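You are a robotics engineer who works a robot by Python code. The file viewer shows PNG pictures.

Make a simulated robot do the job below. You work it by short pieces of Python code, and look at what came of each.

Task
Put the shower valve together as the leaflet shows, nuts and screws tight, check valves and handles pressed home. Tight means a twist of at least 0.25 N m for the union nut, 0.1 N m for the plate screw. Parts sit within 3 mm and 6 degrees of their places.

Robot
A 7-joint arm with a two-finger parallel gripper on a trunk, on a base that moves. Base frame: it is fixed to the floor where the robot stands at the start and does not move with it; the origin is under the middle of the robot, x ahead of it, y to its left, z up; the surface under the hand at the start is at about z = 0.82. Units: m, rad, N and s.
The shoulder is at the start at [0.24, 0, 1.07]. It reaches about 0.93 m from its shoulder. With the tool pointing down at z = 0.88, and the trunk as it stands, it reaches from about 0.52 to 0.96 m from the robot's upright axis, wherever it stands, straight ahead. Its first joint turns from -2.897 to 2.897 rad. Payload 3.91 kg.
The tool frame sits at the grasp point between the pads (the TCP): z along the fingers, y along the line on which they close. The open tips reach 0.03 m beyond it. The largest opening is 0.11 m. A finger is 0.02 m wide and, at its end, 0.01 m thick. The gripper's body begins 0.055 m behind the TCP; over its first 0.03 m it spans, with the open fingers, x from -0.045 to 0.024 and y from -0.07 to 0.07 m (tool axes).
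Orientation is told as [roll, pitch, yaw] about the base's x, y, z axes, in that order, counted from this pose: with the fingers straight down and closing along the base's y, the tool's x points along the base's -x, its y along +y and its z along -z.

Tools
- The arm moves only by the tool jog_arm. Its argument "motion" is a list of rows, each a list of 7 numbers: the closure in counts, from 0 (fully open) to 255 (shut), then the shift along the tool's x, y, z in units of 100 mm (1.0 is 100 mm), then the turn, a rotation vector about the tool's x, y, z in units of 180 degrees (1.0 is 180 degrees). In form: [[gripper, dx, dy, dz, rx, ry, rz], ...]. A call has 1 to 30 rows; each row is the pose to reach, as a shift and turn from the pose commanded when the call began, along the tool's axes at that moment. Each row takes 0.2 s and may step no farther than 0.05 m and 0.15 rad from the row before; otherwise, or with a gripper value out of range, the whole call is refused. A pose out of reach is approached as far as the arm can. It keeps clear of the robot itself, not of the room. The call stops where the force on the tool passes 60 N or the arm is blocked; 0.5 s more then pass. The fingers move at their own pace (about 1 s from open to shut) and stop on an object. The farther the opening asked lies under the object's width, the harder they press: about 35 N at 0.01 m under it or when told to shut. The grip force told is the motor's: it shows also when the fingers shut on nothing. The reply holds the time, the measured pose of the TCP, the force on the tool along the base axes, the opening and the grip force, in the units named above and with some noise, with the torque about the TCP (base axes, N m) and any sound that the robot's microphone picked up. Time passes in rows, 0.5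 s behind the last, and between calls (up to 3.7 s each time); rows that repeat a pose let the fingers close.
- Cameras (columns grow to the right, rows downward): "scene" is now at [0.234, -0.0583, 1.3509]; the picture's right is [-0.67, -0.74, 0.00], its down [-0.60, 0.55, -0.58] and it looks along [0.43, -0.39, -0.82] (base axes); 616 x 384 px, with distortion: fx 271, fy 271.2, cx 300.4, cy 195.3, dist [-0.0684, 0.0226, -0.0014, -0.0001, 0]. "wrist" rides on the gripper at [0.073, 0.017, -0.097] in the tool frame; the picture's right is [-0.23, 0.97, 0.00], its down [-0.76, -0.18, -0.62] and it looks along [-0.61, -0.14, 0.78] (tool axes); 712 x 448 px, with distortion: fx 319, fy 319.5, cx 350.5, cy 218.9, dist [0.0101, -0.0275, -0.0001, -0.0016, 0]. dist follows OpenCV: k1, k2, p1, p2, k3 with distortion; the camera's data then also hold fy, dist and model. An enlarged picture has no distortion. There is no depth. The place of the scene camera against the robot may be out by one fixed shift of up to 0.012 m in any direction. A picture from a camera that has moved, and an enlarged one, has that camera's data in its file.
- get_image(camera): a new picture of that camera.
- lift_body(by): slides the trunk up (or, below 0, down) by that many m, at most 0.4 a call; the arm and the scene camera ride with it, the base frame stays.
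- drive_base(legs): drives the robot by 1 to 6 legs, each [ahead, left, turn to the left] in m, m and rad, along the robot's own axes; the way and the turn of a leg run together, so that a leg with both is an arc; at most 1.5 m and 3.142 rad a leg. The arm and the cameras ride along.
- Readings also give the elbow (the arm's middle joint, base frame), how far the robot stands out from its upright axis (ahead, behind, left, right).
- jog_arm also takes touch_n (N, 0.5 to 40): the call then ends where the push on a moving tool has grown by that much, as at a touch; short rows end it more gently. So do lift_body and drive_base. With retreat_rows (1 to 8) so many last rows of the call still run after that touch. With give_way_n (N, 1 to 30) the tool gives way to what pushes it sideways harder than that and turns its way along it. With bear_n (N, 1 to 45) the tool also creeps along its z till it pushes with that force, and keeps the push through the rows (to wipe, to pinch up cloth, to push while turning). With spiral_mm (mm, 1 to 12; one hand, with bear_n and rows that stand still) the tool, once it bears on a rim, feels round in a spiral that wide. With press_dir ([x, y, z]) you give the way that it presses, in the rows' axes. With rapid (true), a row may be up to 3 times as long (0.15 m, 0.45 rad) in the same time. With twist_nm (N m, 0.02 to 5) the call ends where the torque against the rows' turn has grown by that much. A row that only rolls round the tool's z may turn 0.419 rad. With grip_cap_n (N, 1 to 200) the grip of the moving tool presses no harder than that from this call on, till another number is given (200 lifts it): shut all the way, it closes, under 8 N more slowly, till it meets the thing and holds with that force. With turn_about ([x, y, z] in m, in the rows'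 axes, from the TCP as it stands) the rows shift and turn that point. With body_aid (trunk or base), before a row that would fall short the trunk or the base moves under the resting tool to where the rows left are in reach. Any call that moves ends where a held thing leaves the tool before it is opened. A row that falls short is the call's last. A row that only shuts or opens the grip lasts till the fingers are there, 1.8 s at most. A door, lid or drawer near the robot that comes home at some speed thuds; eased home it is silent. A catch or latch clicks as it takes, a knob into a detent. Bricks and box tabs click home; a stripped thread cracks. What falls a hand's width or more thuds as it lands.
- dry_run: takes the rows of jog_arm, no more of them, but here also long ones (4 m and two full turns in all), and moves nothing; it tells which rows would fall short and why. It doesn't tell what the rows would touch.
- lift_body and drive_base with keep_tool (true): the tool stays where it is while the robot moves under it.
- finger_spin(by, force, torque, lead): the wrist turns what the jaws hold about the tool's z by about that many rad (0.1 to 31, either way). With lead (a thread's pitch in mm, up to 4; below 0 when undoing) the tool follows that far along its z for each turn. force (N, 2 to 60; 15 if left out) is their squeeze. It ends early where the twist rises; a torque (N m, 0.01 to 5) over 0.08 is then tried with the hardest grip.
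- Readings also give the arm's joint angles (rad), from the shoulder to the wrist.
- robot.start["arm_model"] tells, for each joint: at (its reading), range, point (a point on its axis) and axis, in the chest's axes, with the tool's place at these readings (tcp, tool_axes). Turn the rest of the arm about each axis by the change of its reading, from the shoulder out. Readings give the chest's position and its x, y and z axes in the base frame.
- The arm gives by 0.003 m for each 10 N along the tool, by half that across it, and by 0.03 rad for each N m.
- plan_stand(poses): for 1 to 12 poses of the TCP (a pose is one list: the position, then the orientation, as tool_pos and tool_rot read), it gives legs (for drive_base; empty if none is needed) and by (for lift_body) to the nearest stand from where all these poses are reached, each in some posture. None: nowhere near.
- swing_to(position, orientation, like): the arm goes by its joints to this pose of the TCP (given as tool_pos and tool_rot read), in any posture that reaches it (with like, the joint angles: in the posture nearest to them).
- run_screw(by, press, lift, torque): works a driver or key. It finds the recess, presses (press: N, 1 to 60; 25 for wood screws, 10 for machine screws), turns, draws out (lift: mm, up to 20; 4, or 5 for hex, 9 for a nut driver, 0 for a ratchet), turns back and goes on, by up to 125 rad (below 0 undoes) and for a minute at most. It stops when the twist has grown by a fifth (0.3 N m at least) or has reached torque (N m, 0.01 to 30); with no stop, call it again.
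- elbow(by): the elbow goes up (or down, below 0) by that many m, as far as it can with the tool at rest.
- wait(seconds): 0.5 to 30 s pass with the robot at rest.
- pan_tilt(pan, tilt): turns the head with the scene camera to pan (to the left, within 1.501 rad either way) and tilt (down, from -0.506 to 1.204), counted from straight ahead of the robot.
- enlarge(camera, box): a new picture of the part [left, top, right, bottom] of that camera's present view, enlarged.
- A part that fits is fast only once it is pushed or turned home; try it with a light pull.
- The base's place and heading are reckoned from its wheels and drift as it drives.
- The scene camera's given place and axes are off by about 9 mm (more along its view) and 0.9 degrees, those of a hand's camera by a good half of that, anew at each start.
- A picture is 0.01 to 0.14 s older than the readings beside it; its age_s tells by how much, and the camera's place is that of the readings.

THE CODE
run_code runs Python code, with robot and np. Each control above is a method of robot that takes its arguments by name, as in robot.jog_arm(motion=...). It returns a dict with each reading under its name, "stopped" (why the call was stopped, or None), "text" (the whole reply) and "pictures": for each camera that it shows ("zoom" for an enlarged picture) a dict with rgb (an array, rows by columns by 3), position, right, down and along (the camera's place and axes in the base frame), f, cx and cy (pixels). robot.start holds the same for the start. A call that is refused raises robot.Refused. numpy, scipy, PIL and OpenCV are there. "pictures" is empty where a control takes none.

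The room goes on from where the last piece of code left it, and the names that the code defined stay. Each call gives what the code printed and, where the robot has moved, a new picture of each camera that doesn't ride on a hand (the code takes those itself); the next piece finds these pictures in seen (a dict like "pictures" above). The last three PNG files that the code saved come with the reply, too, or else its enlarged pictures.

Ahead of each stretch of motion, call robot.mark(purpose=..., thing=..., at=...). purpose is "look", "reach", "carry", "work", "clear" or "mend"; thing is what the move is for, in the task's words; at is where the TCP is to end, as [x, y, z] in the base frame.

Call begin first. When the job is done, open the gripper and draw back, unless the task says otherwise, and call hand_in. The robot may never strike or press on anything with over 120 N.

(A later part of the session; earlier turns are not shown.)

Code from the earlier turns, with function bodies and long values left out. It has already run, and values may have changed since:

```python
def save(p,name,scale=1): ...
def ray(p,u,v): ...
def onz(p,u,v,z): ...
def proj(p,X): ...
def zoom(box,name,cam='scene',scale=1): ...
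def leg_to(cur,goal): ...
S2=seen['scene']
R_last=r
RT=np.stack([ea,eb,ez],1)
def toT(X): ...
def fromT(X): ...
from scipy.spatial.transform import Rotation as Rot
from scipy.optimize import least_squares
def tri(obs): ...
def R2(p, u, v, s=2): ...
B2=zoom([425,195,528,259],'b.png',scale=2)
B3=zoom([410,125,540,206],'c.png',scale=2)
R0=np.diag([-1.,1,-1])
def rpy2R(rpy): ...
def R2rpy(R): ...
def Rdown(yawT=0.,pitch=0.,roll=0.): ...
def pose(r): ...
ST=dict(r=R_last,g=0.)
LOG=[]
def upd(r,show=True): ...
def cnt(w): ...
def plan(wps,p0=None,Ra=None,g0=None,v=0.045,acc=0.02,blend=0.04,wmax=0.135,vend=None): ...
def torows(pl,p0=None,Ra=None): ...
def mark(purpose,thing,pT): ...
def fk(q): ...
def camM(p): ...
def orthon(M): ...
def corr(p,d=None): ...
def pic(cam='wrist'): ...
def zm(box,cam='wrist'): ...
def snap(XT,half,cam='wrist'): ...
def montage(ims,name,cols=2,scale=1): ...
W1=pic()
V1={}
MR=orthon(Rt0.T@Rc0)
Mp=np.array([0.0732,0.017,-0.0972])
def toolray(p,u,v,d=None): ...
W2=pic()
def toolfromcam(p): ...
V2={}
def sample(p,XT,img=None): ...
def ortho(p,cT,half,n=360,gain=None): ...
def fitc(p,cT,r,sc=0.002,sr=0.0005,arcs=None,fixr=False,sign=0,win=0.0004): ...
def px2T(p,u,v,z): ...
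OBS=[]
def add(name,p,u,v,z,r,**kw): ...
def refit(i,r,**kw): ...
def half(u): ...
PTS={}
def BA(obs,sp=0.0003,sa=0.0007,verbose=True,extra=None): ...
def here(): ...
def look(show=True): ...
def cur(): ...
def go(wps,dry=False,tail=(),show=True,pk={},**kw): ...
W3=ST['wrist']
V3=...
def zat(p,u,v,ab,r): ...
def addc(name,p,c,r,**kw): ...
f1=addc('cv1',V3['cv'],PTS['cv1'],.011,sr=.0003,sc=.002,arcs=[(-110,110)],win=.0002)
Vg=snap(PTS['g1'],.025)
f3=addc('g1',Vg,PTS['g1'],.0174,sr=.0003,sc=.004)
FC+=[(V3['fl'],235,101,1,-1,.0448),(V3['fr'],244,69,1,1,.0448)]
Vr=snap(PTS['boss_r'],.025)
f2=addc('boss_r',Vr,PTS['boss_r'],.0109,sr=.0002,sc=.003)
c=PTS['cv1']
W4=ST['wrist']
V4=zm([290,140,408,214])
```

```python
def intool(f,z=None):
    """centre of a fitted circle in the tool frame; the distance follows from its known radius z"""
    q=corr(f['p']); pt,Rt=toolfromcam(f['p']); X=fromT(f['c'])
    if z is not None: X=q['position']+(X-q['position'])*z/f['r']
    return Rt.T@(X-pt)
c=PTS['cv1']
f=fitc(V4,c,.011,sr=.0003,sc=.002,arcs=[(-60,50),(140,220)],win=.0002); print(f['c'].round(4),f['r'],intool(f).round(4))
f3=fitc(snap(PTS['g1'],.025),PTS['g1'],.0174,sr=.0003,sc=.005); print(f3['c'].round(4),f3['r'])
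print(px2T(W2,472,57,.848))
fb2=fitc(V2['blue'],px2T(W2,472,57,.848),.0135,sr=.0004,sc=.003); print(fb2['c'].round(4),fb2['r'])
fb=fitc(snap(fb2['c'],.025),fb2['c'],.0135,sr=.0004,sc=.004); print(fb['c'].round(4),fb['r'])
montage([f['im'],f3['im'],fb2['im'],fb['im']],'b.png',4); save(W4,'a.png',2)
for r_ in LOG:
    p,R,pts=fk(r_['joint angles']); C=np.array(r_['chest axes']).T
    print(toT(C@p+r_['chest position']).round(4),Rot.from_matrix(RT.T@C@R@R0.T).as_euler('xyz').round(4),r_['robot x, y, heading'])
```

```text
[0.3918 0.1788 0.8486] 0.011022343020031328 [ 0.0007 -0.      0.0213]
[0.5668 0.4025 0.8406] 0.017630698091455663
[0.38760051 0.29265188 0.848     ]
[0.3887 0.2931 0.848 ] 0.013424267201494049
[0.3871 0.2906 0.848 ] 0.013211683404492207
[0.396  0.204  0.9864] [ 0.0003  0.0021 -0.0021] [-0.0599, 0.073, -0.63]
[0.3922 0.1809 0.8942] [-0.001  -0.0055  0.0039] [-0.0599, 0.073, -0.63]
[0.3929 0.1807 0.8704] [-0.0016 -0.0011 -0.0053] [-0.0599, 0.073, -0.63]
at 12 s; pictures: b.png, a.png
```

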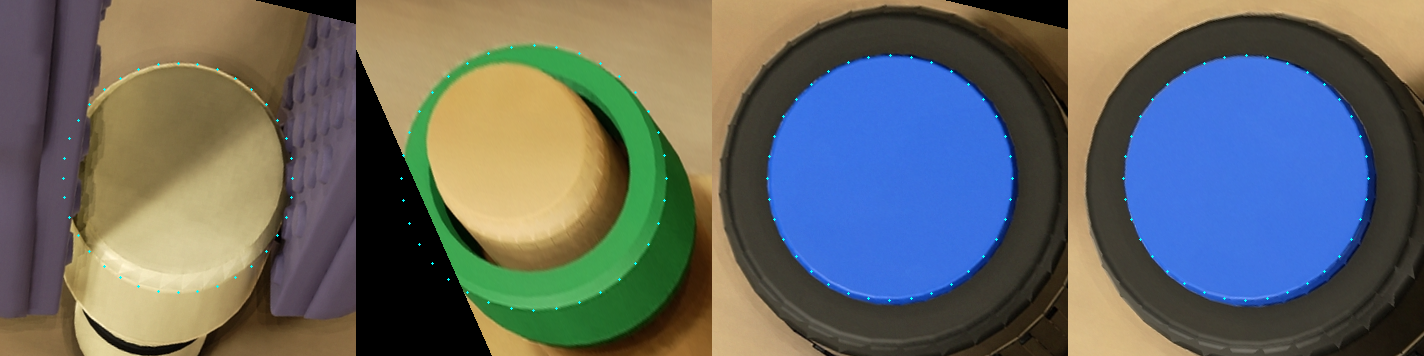

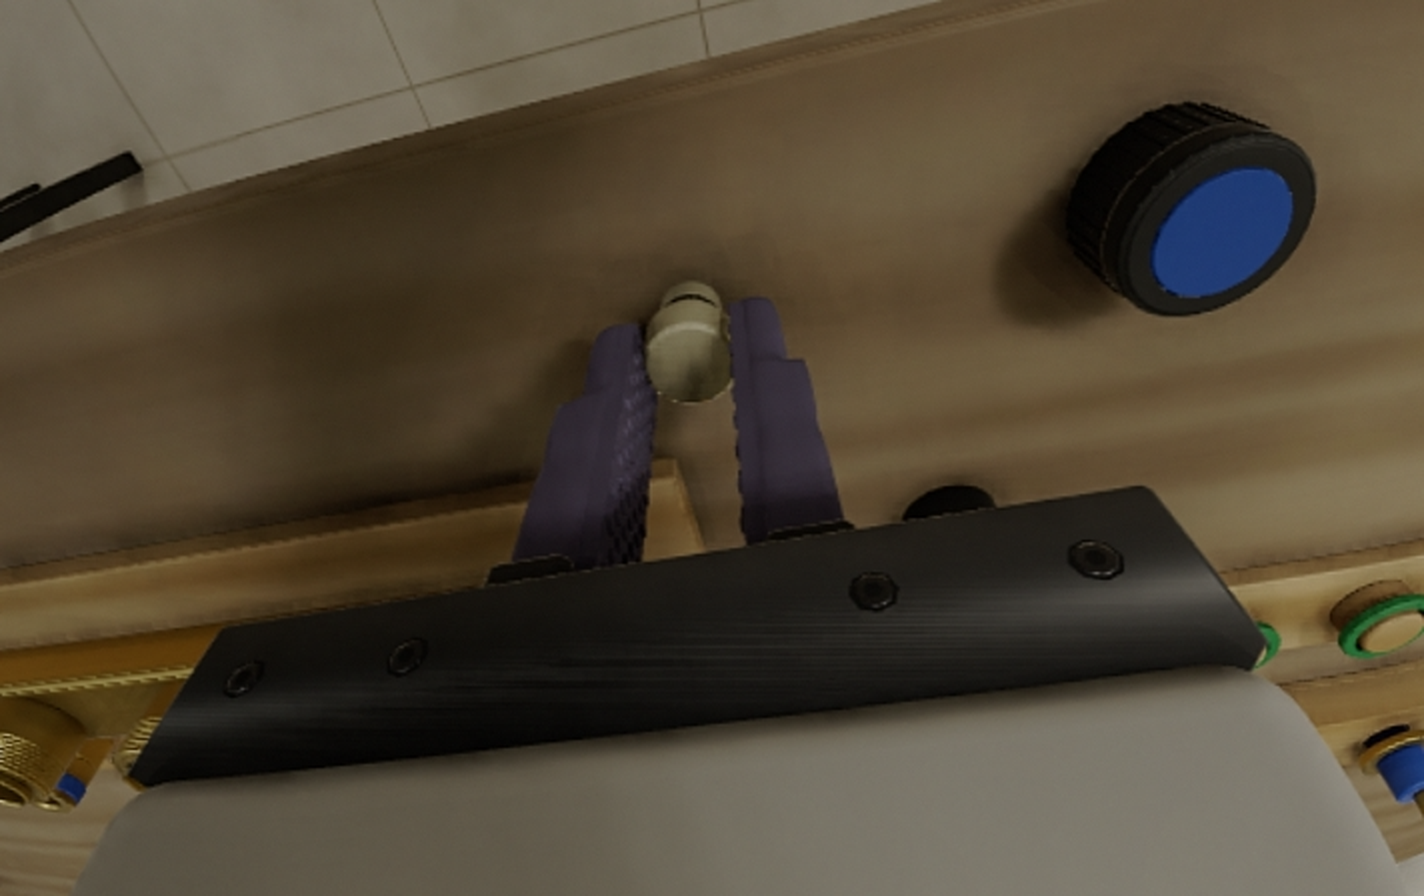

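```python
FUSE={}
def fuse(r,W):
    p1,R1=pose(r); p2,R2_=toolfromcam(W); p,R,_=fk(r['joint angles']); C=orthon(np.array(r['chest axes']).T); p3=C@p+r['chest position']; R3=orthon(C@R)
    if np.linalg.norm(p3-(p1+p2)/2)>0.004: print('  fk off',toT(p3-(p1+p2)/2).round(4)); p3=(p1+p2)/2
    return (p1+p2+p3)/3,orthon(R1+R2_+R3),(p1,p2,p3)
def setpose(p,pose_):
    pt,Rt=pose_[:2]; Rc=Rt@MR; p['position']=pt+Rt@Mp; p['right'],p['down'],p['along']=Rc[:,0],Rc[:,1],Rc[:,2]
for k,(r_,W) in enumerate(zip([R_last]+LOG,[W1,W2,W3,W4])): FUSE[k]=fuse(r_,W)
for P_ in [W1,W2,W3,W4,V4]+list(V1.values())+list(V2.values())+list(V3.values())+[f['p'] for f in OBS]:
    if P_['cam']=='wrist': setpose(P_,FUSE[P_['stop']])
ST['pc']=FUSE[3][:2]
def pic(cam='wrist'):
    p=dict(robot.get_image(camera=cam)['pictures'][cam]); p['cam']=cam; p['stop']=len(LOG); ST[cam]=p
    if cam=='wrist':
        if len(LOG) not in FUSE: FUSE[len(LOG)]=fuse(ST['r'],p)
        setpose(p,FUSE[len(LOG)])
    return p
def zm(box,cam='wrist'):
    Wd,Ht=(712,448) if cam=='wrist' else (616,384)
    l,t,r_,b=box; w=min(r_-l,Wd); h=min(b-t,Ht); l=np.clip(l,0,Wd-w); t=np.clip(t,0,Ht-h)
    p=dict(robot.enlarge(camera=cam,box=[int(l),int(t),int(l+w),int(t+h)])['pictures']['zoom']); p['cam']=cam; p['stop']=len(LOG)
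    if cam=='wrist': cur(); setpose(p,FUSE[len(LOG)])
    return p
fb2['name']=fb['name']='blue'; OBS+=[fb2,fb]; f3['name']='g1'; OBS.append(f3)
BA(OBS,sp=0.0005,sa=0.0008,verbose=False)
f=fitc(V4,PTS['cv1'],.011,sr=.0003,sc=.002,arcs=[(-60,50),(140,220)],win=.0002); print(f['c'].round(4),f['r'],intool(f).round(4))
t=PTS['inl_r']; p0=toT(cur()[0])
mark('carry','check valve',[t[0],t[1],t[2]+0.033])
r=go([([p0[0],p0[1],0.965],),([t[0],t[1]+0.012,0.965],Rdown(0)),([t[0],t[1],0.935],)])
save(ST['wrist'],'a.png',2)
```

```text
cost 26.84677076468543 55
wrist [ 2.33  0.56 -7.4  -3.4  -0.87 -0.47] [0.35 0.53 0.75 2.64 2.24 1.65]
scene [ 9.54 -1.45  9.11 -7.61 24.26  3.8 ] [2.66 1.81 1.47 3.4  4.82 1.9 ]
finger [ 9.5   0.61 30.06]
blue [0.3902 0.2953 0.8433] [0.67 0.66 1.36]
boss_c [ 0.4891 -0.0228  0.884 ] [0.71 0.77 0.91]
boss_l [0.4903 0.0573 0.884 ] [0.64 0.55 0.92]
boss_r [ 0.4881 -0.1031  0.884 ] [0.82 1.05 0.92]
cv1 [0.3934 0.1809 0.8478] [0.52 0.38 1.13]
g1 [0.5702 0.4062 0.8397] [1.01 0.9  1.28]
inl_b [ 0.5376 -0.154   0.8631] [1.06 1.37 1.11]
inl_r [0.5413 0.1066 0.863 ] [0.81 0.56 1.1 ]
post_l [0.4913 0.1123 0.899 ] [0.61 0.43 0.94]
post_r [ 0.4875 -0.1583  0.899 ] [0.91 1.26 0.94]
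red [0.4538 0.4342 0.8476] [0.94 1.18 1.56]
stop 0 [-0.23 -0.01  0.    0.1  -0.02 -0.01]
stop 1 [ 0.23 -0.31  0.01  0.03 -0.45  0.13]
stop 2 [-0.35 -0.1   0.14  0.07 -0.12 -0.02]
stop 3 [ 0.44  0.2  -0.25 -0.13  0.64 -0.22]
[0.393  0.1797 0.8478] 0.011167688764375414 [-0.     -0.0002  0.0224]
t 13.6 T [0.542  0.1079 0.9341] rpyT [ 0.002  0.005 -0.003] F [-0.2 -0.5 -0.8] M [-0.01 -0.03  0.05] w 0.0203 gf 34.8 q [-1.297, 1.747, 1.477, 2.131, 1.368, 1.56, 2.302] stopped: None
   > joints allow a turn about the tool's z of: [0.698, -2.967]
  cam-tool [0.5416 0.1067 0.9337] [ 0.0011  0.0047 -0.004 ]
at 14 s; pictures: scene, a.png
```

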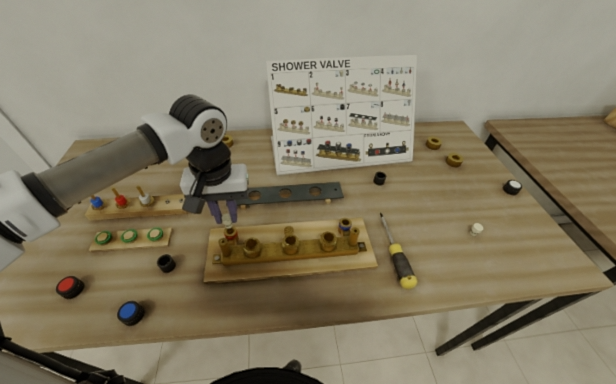

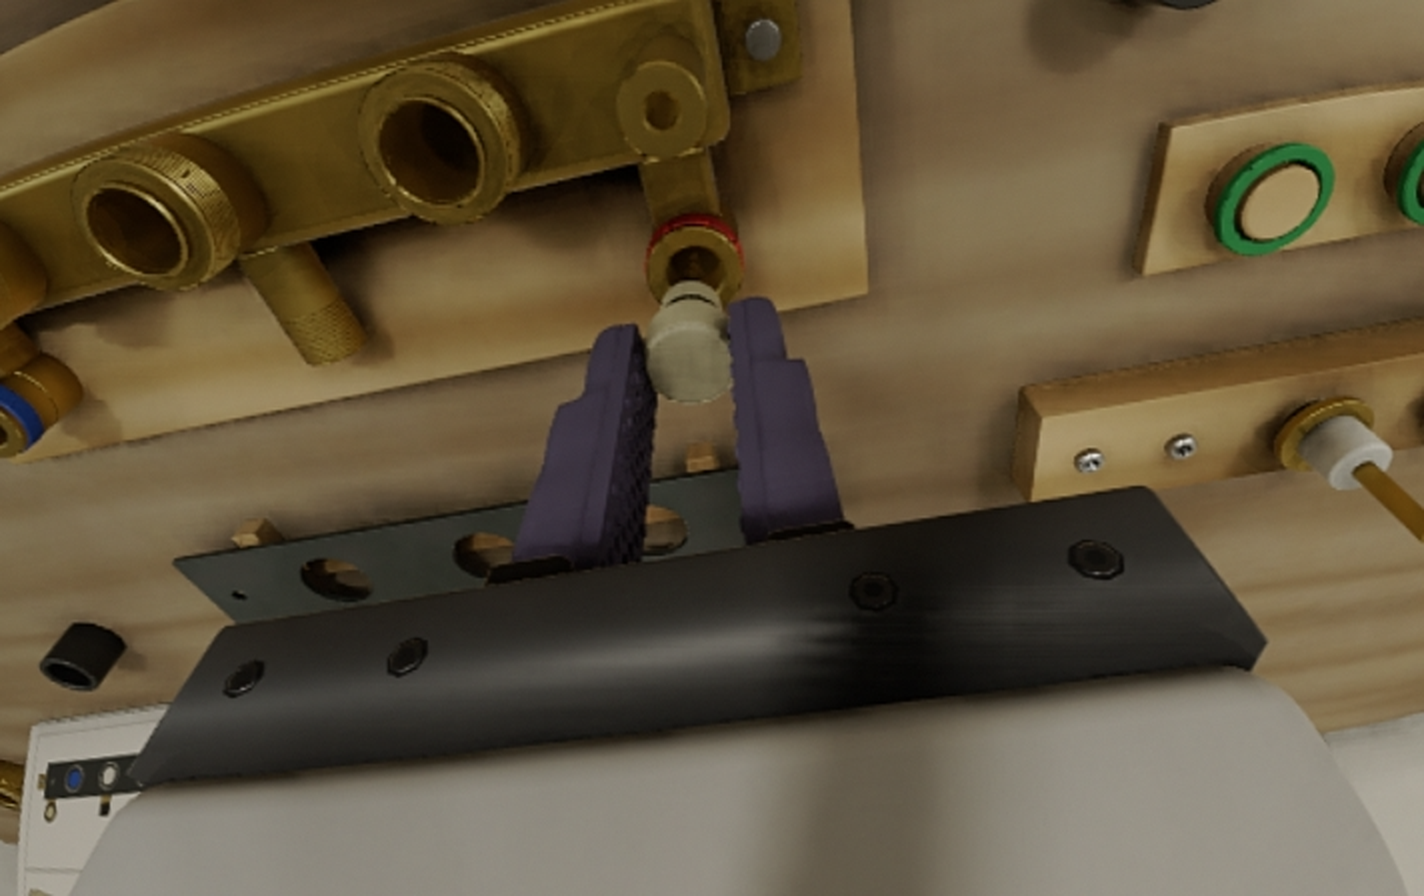

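```python
RAD=dict(boss=.0109,inl=.0092,post=.00398)
def obsv(name,arcs=None,sc=.0018,keep=True,**kw):
    k=name.split('_')[0]; r_=RAD[k]
    p=snap(PTS[name],r_+0.012); f=fitc(p,PTS[name],r_,sr=r_*0.012,sc=sc,arcs=arcs,win=.0002,**kw); f['name']=name
    if keep: OBS.append(f)
    print(name,'d(mm)',((f['c']-PTS[name])*1e3).round(2),'r',round(f['r']*1e3,2),'err',round(f['err'],3)); return f
fs=[obsv('boss_l'),obsv('boss_c'),obsv('post_l'),obsv('inl_r',arcs=[(70,290)])]
W5=ST['wrist']
c=px2T(W5,637,99,.84); fg=fitc(snap(c,.025),c,.0174,sr=.0003,sc=.004); print(fg['c'],fg['r']); fg['name']='g3'
c1=px2T(V1['fr'],165,318,.84); fg1=fitc(V1['fr'],c1,.0174,sr=.0003,sc=.004,arcs=[(-150,20)]); fg1['name']='g3'; print(fg1['c'],fg1['r'])
Vs=zm([515,195,633,269])
montage([f['im'] for f in fs+[fg,fg1]],'a.png',4); save(Vs,'b.png',2)
```

```text
boss_l d(mm) [0.26 0.36 0.  ] r 10.98 err 0.009
boss_c d(mm) [0.17 0.17 0.  ] r 10.99 err 0.014
post_l d(mm) [0.03 0.53 0.  ] r 4.09 err 0.006
inl_r d(mm) [0.04 0.97 0.  ] r 8.77 err 0.035
[0.5687049  0.28640344 0.84      ] 0.017402135004785033
[0.56848105 0.2865547  0.84      ] 0.017513119493684847
at 14 s; pictures: a.png, b.png
```

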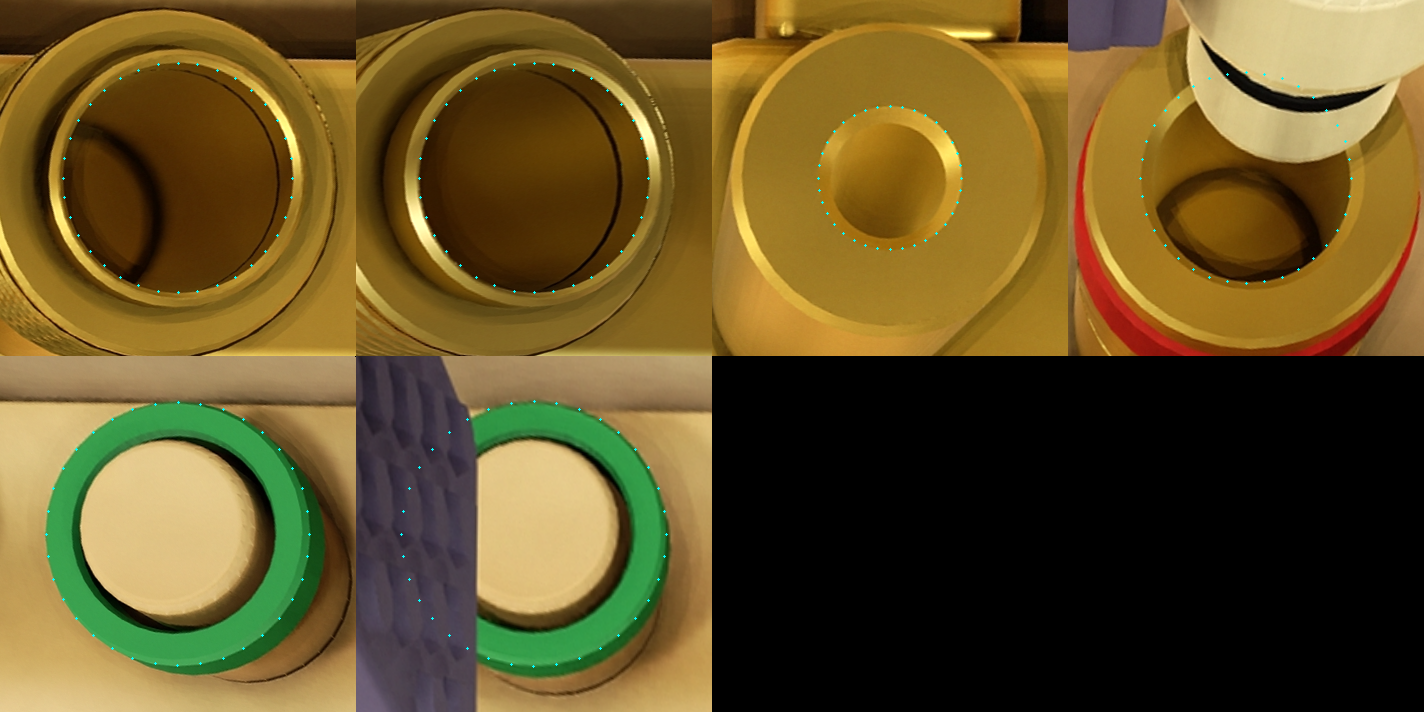

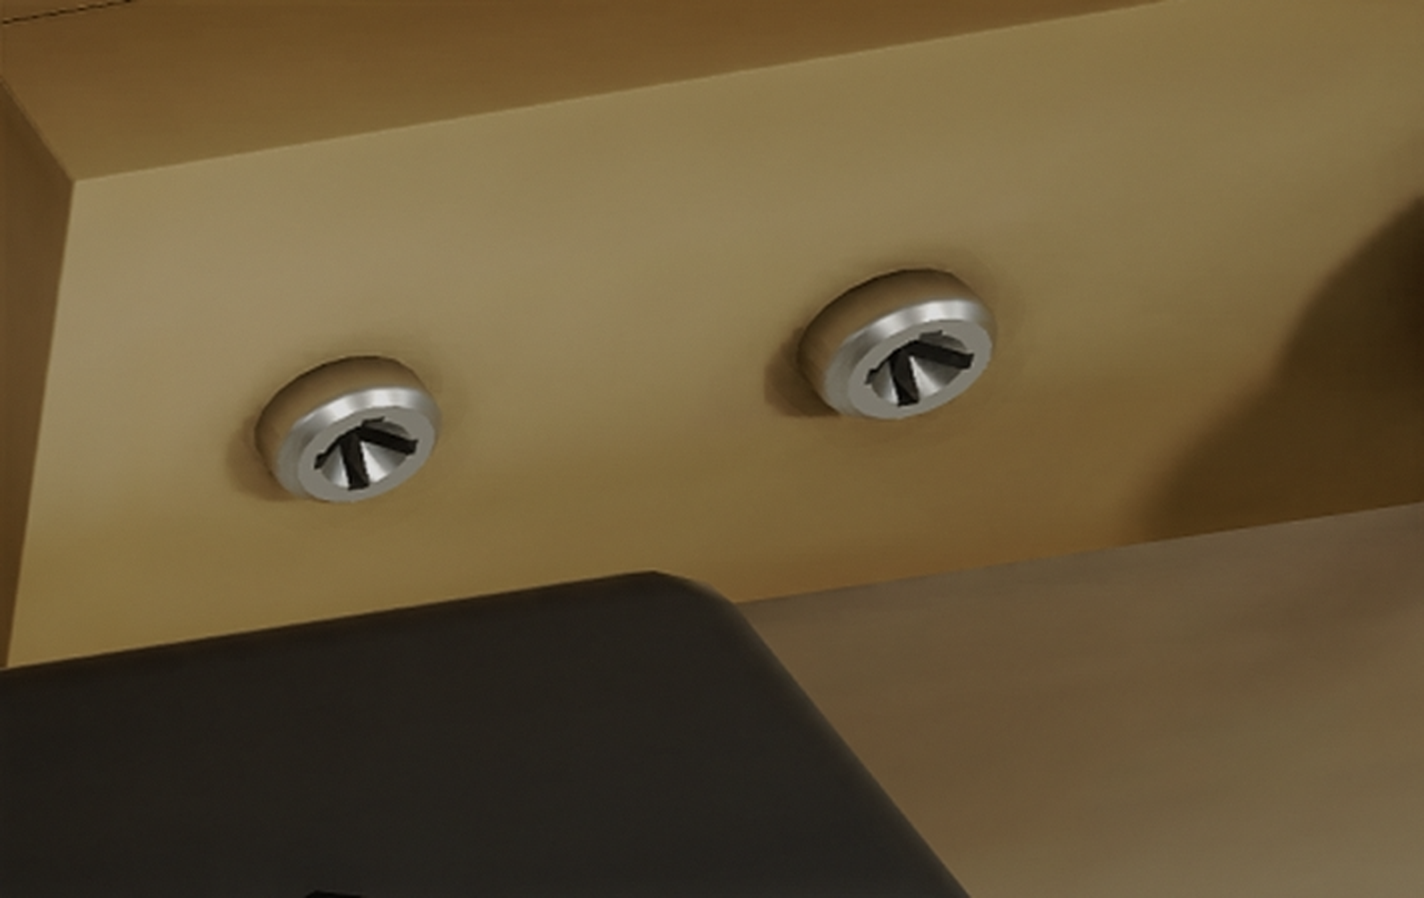

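```python
OBS[:]=[f for f in OBS if f is not fs[3]]+[fg,fg1]
BA(OBS,sp=0.0005,sa=0.0008,verbose=False)
def locate(fs,sp=0.0005,sa=0.0008):
    """refines the present tool pose from fitted landmarks"""
    pt,Rt=FUSE[len(LOG)][:2]
    def res(x):
        out=[]
        for f in fs:
            q=dict(f['p']); setpose(q,(pt+x[:3],Rot.from_rotvec(x[3:]).as_matrix()@Rt)); q=corr(q)
            d=ray(q,*f['uv']); out+=list(np.cross(fromT(PTS[f['name']])-q['position'],d)/0.00012)
        return np.array(out+list(x[:3]/sp)+list(x[3:]/sa))
    s=least_squares(res,np.zeros(6),x_scale=1e-3,loss='soft_l1',f_scale=2.); x=s.x
    ST['pc']=(pt+x[:3],Rot.from_rotvec(x[3:]).as_matrix()@Rt); ST['pc_at']=len(LOG)
    print('  located',toT(ST['pc'][0]).round(4),'shift mm',(toT(x[:3])*1e3).round(2),'cost',round(2*s.cost,1))
locate(fs[:3])
t=PTS['inl_r']
mark('work','check valve',[t[0],t[1],0.895])
r=go([([t[0],t[1]+0.0002,0.918],Rdown(0)),([t[0],t[1]+0.0002,0.892],)],pk=dict(v=0.005,acc=0.005,blend=0.005),touch_n=6)
save(zm([260,100,440,213]),'a.png',2)
```

```text
cost 28.428881156793764 62
wrist [ 2.23  0.45 -7.33 -4.02 -0.26 -0.82] [0.29 0.49 0.72 2.3  1.82 1.57]
scene [ 9.71 -1.13  9.46 -6.83 23.38  3.41] [2.61 1.68 1.19 3.04 4.66 1.82]
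finger [ 9.51  0.59 30.06]
blue [0.3903 0.2953 0.8433] [0.63 0.59 1.34]
boss_c [ 0.4893 -0.0225  0.8841] [0.55 0.6  0.84]
boss_l [0.4904 0.0575 0.8841] [0.49 0.42 0.85]
boss_r [ 0.4883 -0.1027  0.8841] [0.65 0.82 0.85]
cv1 [0.3935 0.1809 0.8479] [0.48 0.33 1.1 ]
g1 [0.5701 0.4063 0.8399] [0.92 0.74 1.22]
g3 [0.569  0.2868 0.839 ] [0.79 0.57 1.16]
inl_b [ 0.5378 -0.1535  0.8633] [0.86 1.12 1.01]
inl_r [0.5414 0.1068 0.8632] [0.66 0.44 1.01]
post_l [0.4913 0.1125 0.8992] [0.47 0.32 0.86]
post_r [ 0.4877 -0.1579  0.8992] [0.73 1.   0.87]
red [0.4537 0.4342 0.8477] [0.88 1.08 1.54]
stop 0 [-0.19 -0.08 -0.01  0.13  0.02 -0.04]
stop 1 [ 0.28 -0.29 -0.01  0.01 -0.44  0.06]
stop 2 [-0.28 -0.01  0.14  0.01 -0.13 -0.11]
stop 3 [ 0.47  0.28 -0.26 -0.18  0.7  -0.22]
stop 4 [-0.29 -0.08  0.13  0.06 -0.09  0.09]
  located [0.5416 0.1064 0.9336] shift mm [-0.06 -0.3  -0.16] cost 1.0
t 15.4 T [0.5422 0.11   0.9119] rpyT [-0.001 -0.003  0.005] F [-0.3  0.8  0.6] M [ 0.    0.01 -0.01] w 0.0203 gf 35.3 q [-1.302, 1.723, 1.52, 2.142, 1.417, 1.529, 2.292] stopped: stopped in row 6: the force on the tool changed by as much as was asked; the commanded pose now lies on the row's line, as far along as the tool got
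   > joints allow a turn about the tool's z of: [0.698, -4.014]
   > stopped in row 6: the force on the tool changed by as much as was asked; the commanded pose now lies on the row's line, as far along as the tool got
  cam-tool [0.5418 0.109  0.9126] [-0.0002 -0.0029  0.0055]
at 15 s; pictures: scene, a.png
```

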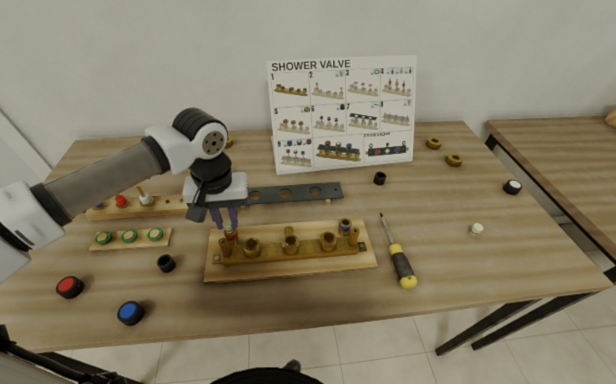

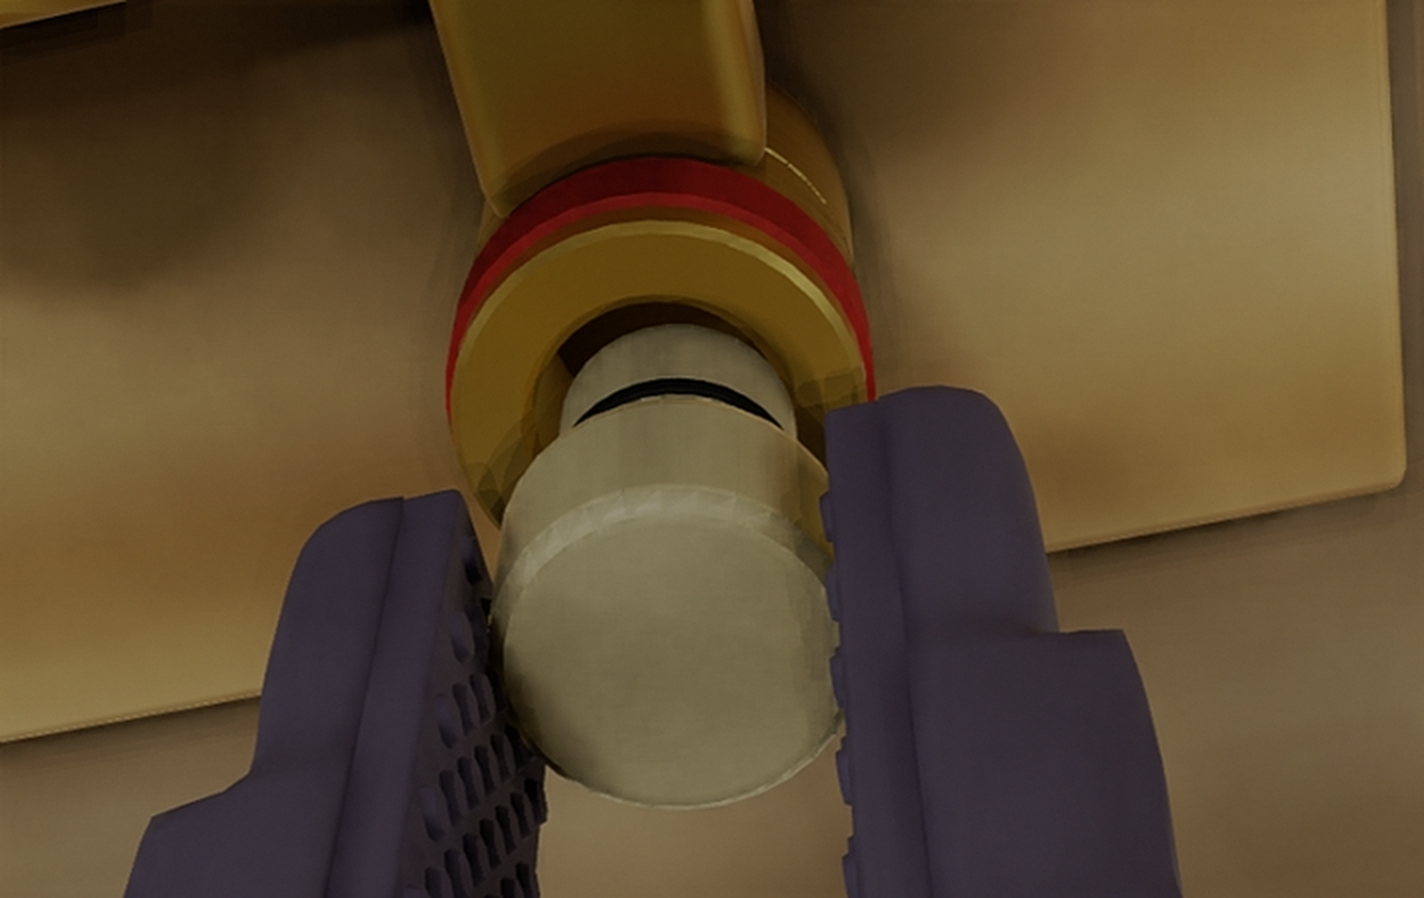

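```python
fs=[obsv('boss_l'),obsv('boss_c'),obsv('post_l')]
locate(fs); print((toT(ST['pc'][0])-PTS['inl_r']).round(4))
print([toT(x).round(4) for x in FUSE[len(LOG)][2]])
Vc=zm([290,140,408,214]); pt,Rt=FUSE[len(LOG)][:2]
f=fitc(Vc,toT(pt+Rt@[0,0,.0224]),.011,sr=.0003,sc=.002,arcs=[(-60,50),(140,220)],win=.0002); print(f['r'],intool(f).round(4))
montage([f['im'] for f in fs+[f]],'a.png',4)
```

```text
boss_l d(mm) [-0.35  0.92  0.  ] r 10.93 err 0.011
boss_c d(mm) [-0.35  1.19  0.  ] r 10.92 err 0.014
post_l d(mm) [-0.49  0.82  0.  ] r 4.07 err 0.005
  located [0.5421 0.1082 0.913 ] shift mm [ 0.32 -0.74  0.37] cost 3.5
[0.0008 0.0014 0.0498]
[array([0.5422, 0.11  , 0.9119]), array([0.5417, 0.1082, 0.9129]), array([0.5416, 0.1087, 0.9131])]
0.011111260457787738 [ 0.0001 -0.0001  0.0224]
at 15 s; pictures: a.png
```

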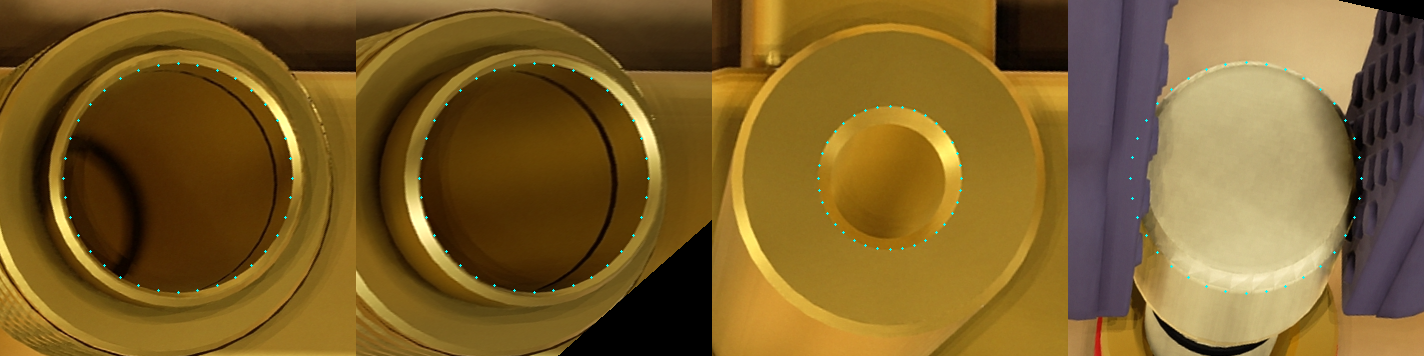

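```python
t=PTS['inl_r']
r=go([([t[0],t[1],0.9128],),([t[0],t[1],0.890],)],pk=dict(v=0.004,acc=0.002,blend=0.001),touch_n=15)
save(zm([260,100,440,213]),'a.png',2)
```

```text
t 17.7 T [0.5412 0.109  0.897 ] rpyT [ 0.001 -0.003  0.005] F [0.6 0.5 3.5] M [ 0.06  0.04 -0.04] w 0.0203 gf 35.6 q [-1.299, 1.705, 1.557, 2.152, 1.454, 1.508, 2.281] stopped: stopped in row 8: the force on the tool changed by as much as was asked; the commanded pose now lies on the row's line, as far along as the tool got
   > joints allow a turn about the tool's z of: [0.698, -5.236]
   > heard: snap
   > stopped in row 8: the force on the tool changed by as much as was asked; the commanded pose now lies on the row's line, as far along as the tool got
  cam-tool [0.5411 0.1077 0.8968] [ 0.0018 -0.0032  0.006 ]
at 18 s; pictures: scene, a.png
```

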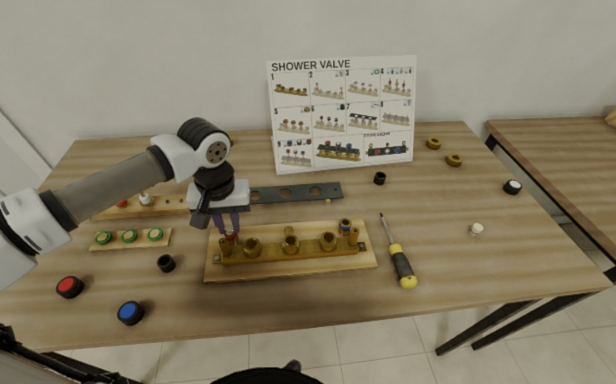

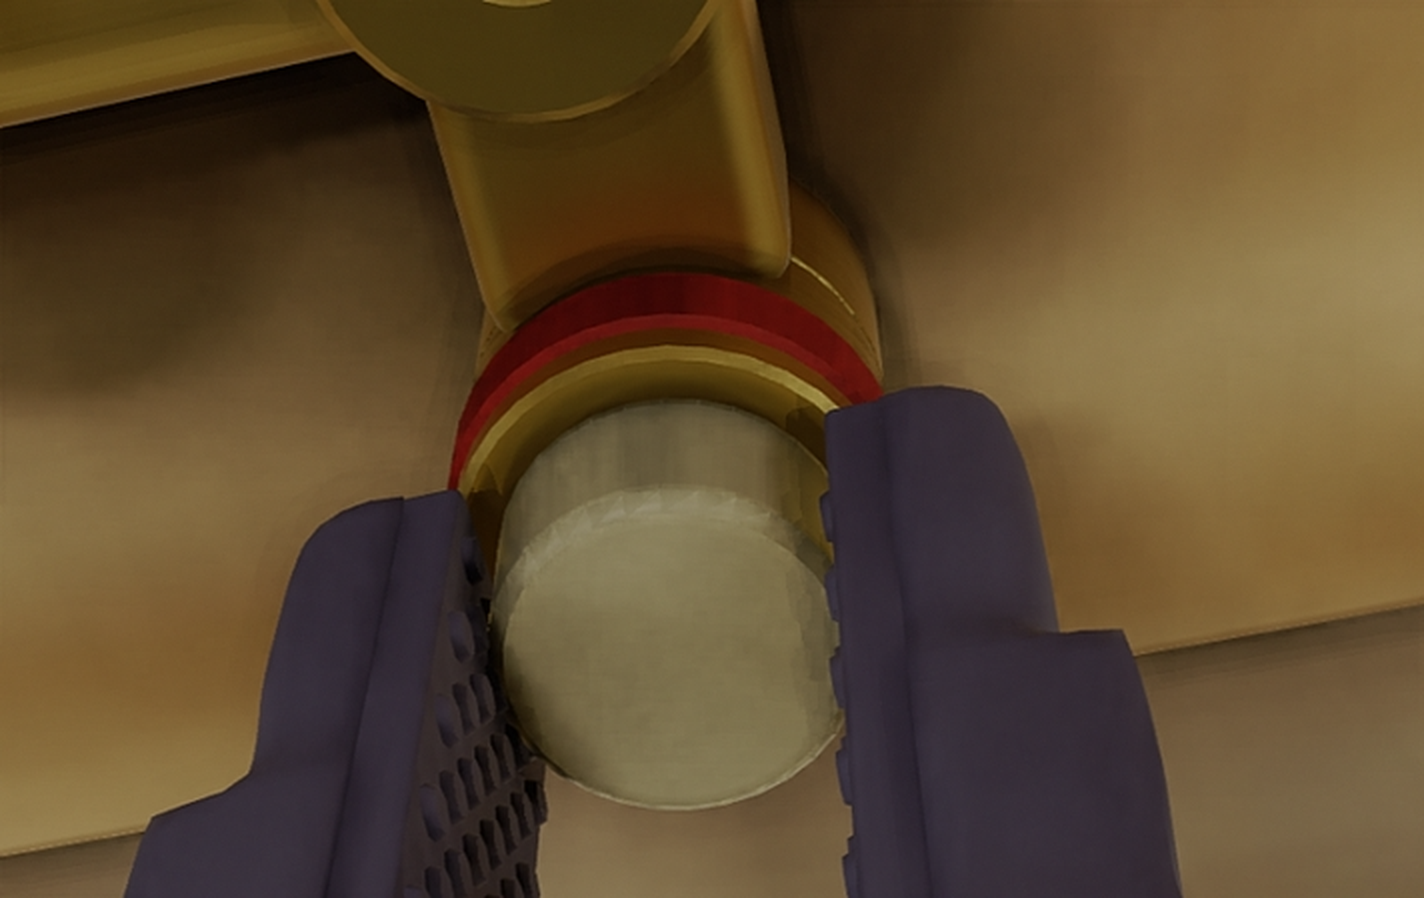

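```python
def rel(steps,g=None,show=True,**kw):
    """rows given as shifts in T axes from the commanded pose"""
    p0,Ra=cur(); rows=[]
    for s in steps:
        gg=ST['g'] if len(s)<4 else s[3]
        rows.append([float(round(gg))]+list(map(float,Ra.T@fromT(s[:3])*10))+[0.,0.,0.])
    r=robot.jog_arm(motion=rows,**kw); ST['g']=rows[-1][0]; upd(r,show); look(show); return r
mark('work','check valve',toT(cur()[0]))
r=rel([(0,0,.0013),(0,0,.0026),(0,0,.0026)])
save(zm([260,100,440,213]),'a.png',2)
```

```text
t 18.4 T [0.5413 0.109  0.897 ] rpyT [ 0.001 -0.001  0.005] F [ 0.3 -0.9 -4.6] M [ 0.07 -0.04  0.  ] w 0.0203 gf 35.0 q [-1.299, 1.707, 1.555, 2.154, 1.452, 1.51, 2.281] stopped: None
   > joints allow a turn about the tool's z of: [0.698, -5.061]
  cam-tool [0.541  0.1076 0.8969] [ 0.0022 -0.0017  0.0053]
at 18 s; pictures: scene, a.png
```

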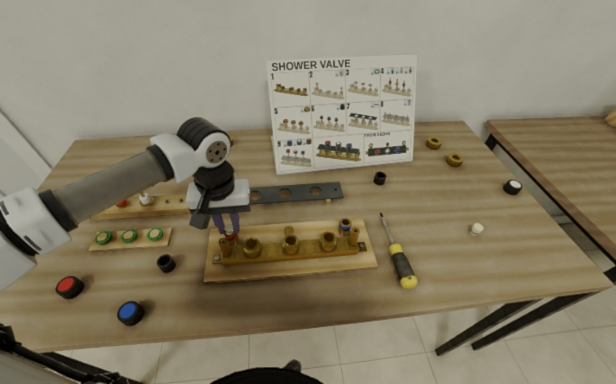

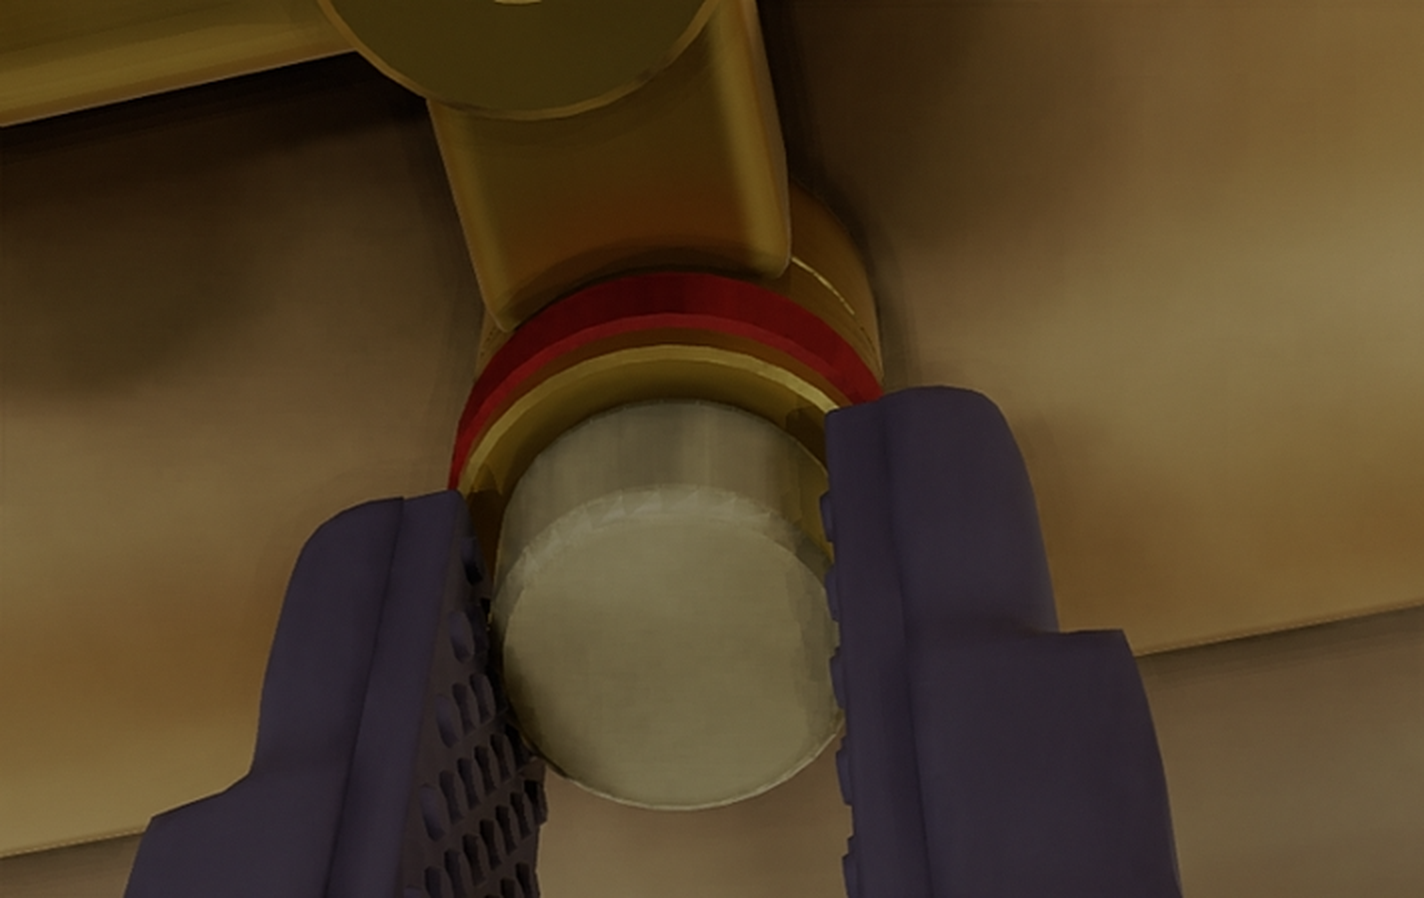

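```python
c=px2T(B2,half(628),half(377),.848); f=fitc(B2,c,.011,sr=.0003,sc=.002,arcs=[(-150,70)],win=.0003); PTS['cv2']=f['c']; print('cv2',f['c'].round(4),f['r']); ims=[f['im']]
for n,u,v,z,r_ in [('nut2',229,168,.838,.011),('nut3',422,318,.838,.011),('white',987,557,.845,.0135)]:
    c=px2T(B3,half(u),half(v),z); f=fitc(B3,c,r_,sr=.001,sc=.002); PTS[n]=f['c']; print(n,f['c'].round(4),f['r']); ims.append(f['im'])
S2['cam']='scene'
for n,u,v,z in [('sl1',165,261,.845),('sl2',222,168,.845),('sl3',380,176,.845),('nut1',225,140,.838),('plate',284,194,.835),('tip',380,212,.825),('hend',410,287,.835),('lf_l',276,173,.82),('lf_r',413,161,.82)]:
    PTS[n]=px2T(S2,u,v,z); print(n,PTS[n].round(4))
montage(ims,'a.png',4)
t=PTS['cv2']; p0=toT(cur()[0])
go([([p0[0],p0[1],0.99],None,cnt(.04)),([t[0],t[1]+.02,0.99],Rdown(-0.3),cnt(.045)),([t[0],t[1],0.93],),([t[0],t[1],0.87],)],dry=True)
```

```text
cv2 [ 0.4978 -0.4752  0.848 ] 0.010952941015642375
nut2 [ 0.8517 -0.5365  0.838 ] 0.01135591954121295
nut3 [ 0.7615 -0.5634  0.838 ] 0.011226448712949451
white [ 0.6257 -0.6714  0.845 ] 0.014378577190527451
sl1 [0.4903 0.2451 0.845 ]
sl2 [0.7761 0.1454 0.845 ]
sl3 [ 0.697  -0.2928  0.845 ]
nut1 [0.9204 0.1483 0.838 ]
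plate [ 0.6665 -0.0221  0.835 ]
tip [ 0.5869 -0.2613  0.825 ]
hend [ 0.3805 -0.2564  0.835 ]
lf_l [ 0.7663 -0.0061  0.82  ]
lf_r [ 0.778  -0.4339  0.82  ]
19 every row is in reach
at 18 s; pictures: scene, a.png
```

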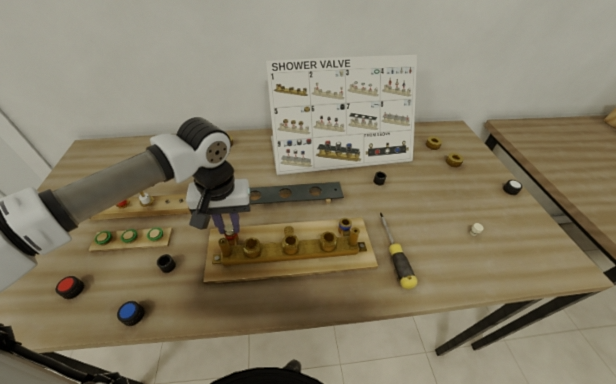

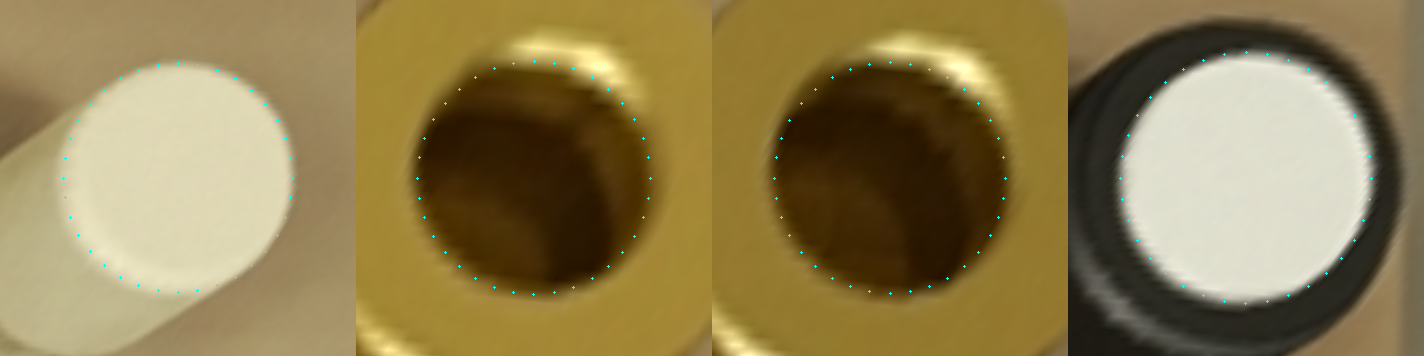

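```python
def release(w,show=False):
    return rel([(0,0,0,cnt(w))],show=show)
def go(wps,dry=False,head=(),tail=(),show=True,pk={},**kw):
    p0,Ra=cur(); pk=dict(pk)
    if head: pk['g0']=head[-1]
    pl=[(p0,Ra,g) for g in head]+plan(wps,p0,Ra,**pk)
    for g in tail: pl.append((pl[-1][0],pl[-1][1],pl[-1][2] if g is None else g))
    rows=torows(pl,p0,Ra)
    if dry:
        print(len(rows),robot.dry_run(motion=rows)['text']); return
    assert len(rows)<=30,len(rows)
    r=robot.jog_arm(motion=rows,**kw); ST['g']=rows[-1][0]
    upd(r,show); look(show); return r
def look(show=True):
    W=pic(); p,R=FUSE[len(LOG)][:2]; ST['pc']=(p,R); ST['pc_at']=len(LOG)
    if show: print('  fused',toT(p).round(4),Rot.from_matrix(RT.T@R@R0.T).as_euler('xyz').round(4))
    return W
def upd(r,show=True):
    ST['r']=r; LOG.append(r)
    if show:
        print('t',r['clock'],'F',toT(r['contact_force']).round(1),'M',toT(r['torque']).round(2),'w',r['gripper_width'],'gf',r['finger_force'],'q',r['joint angles'])
    known=('clock','tool_pos','tool_rot','contact_force','torque:','gripper_width','finger_force','joint angles','elbow:','trunk travel','robot x','stands out','chest ','head pan','joints allow')
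    for l in r['text'].split('\n'):
        if not l.startswith(known): print('   >',l)
    return r
t=PTS['cv2']; p0=toT(cur()[0])
mark('clear','check valve',[p0[0],p0[1],0.93])
release(0.04)
mark('reach','check valve',[t[0],t[1],0.870])
r=go([([p0[0],p0[1],0.985],),([t[0],t[1]+.01,0.985],Rdown(0),cnt(.045)),([t[0],t[1],0.895],)],pk=dict(blend=0.05))
save(ST['wrist'],'a.png',2)
f=fitc(snap(t,.024),t,.011,sr=.0003,sc=.004,arcs=[(-110,110)],win=.0002); print(f['c'].round(4),f['r']); save({'rgb':f['im']},'b.png')
```

```text
> mean force: [-0.39, -0.07, -0.38]
t 23.7 F [ 0.2  0.3 -0.4] M [-0.02 -0.04  0.06] w 0.0448 gf 0.0 q [0.291, 1.74, 1.705, 1.328, 1.37, 1.482, 1.538]
  fused [ 0.4998 -0.4761  0.8977] [-0.0031  0.0025  0.0018]
[ 0.498 -0.474  0.848] 0.010973375104196426
at 24 s; pictures: scene, a.png, b.png
```

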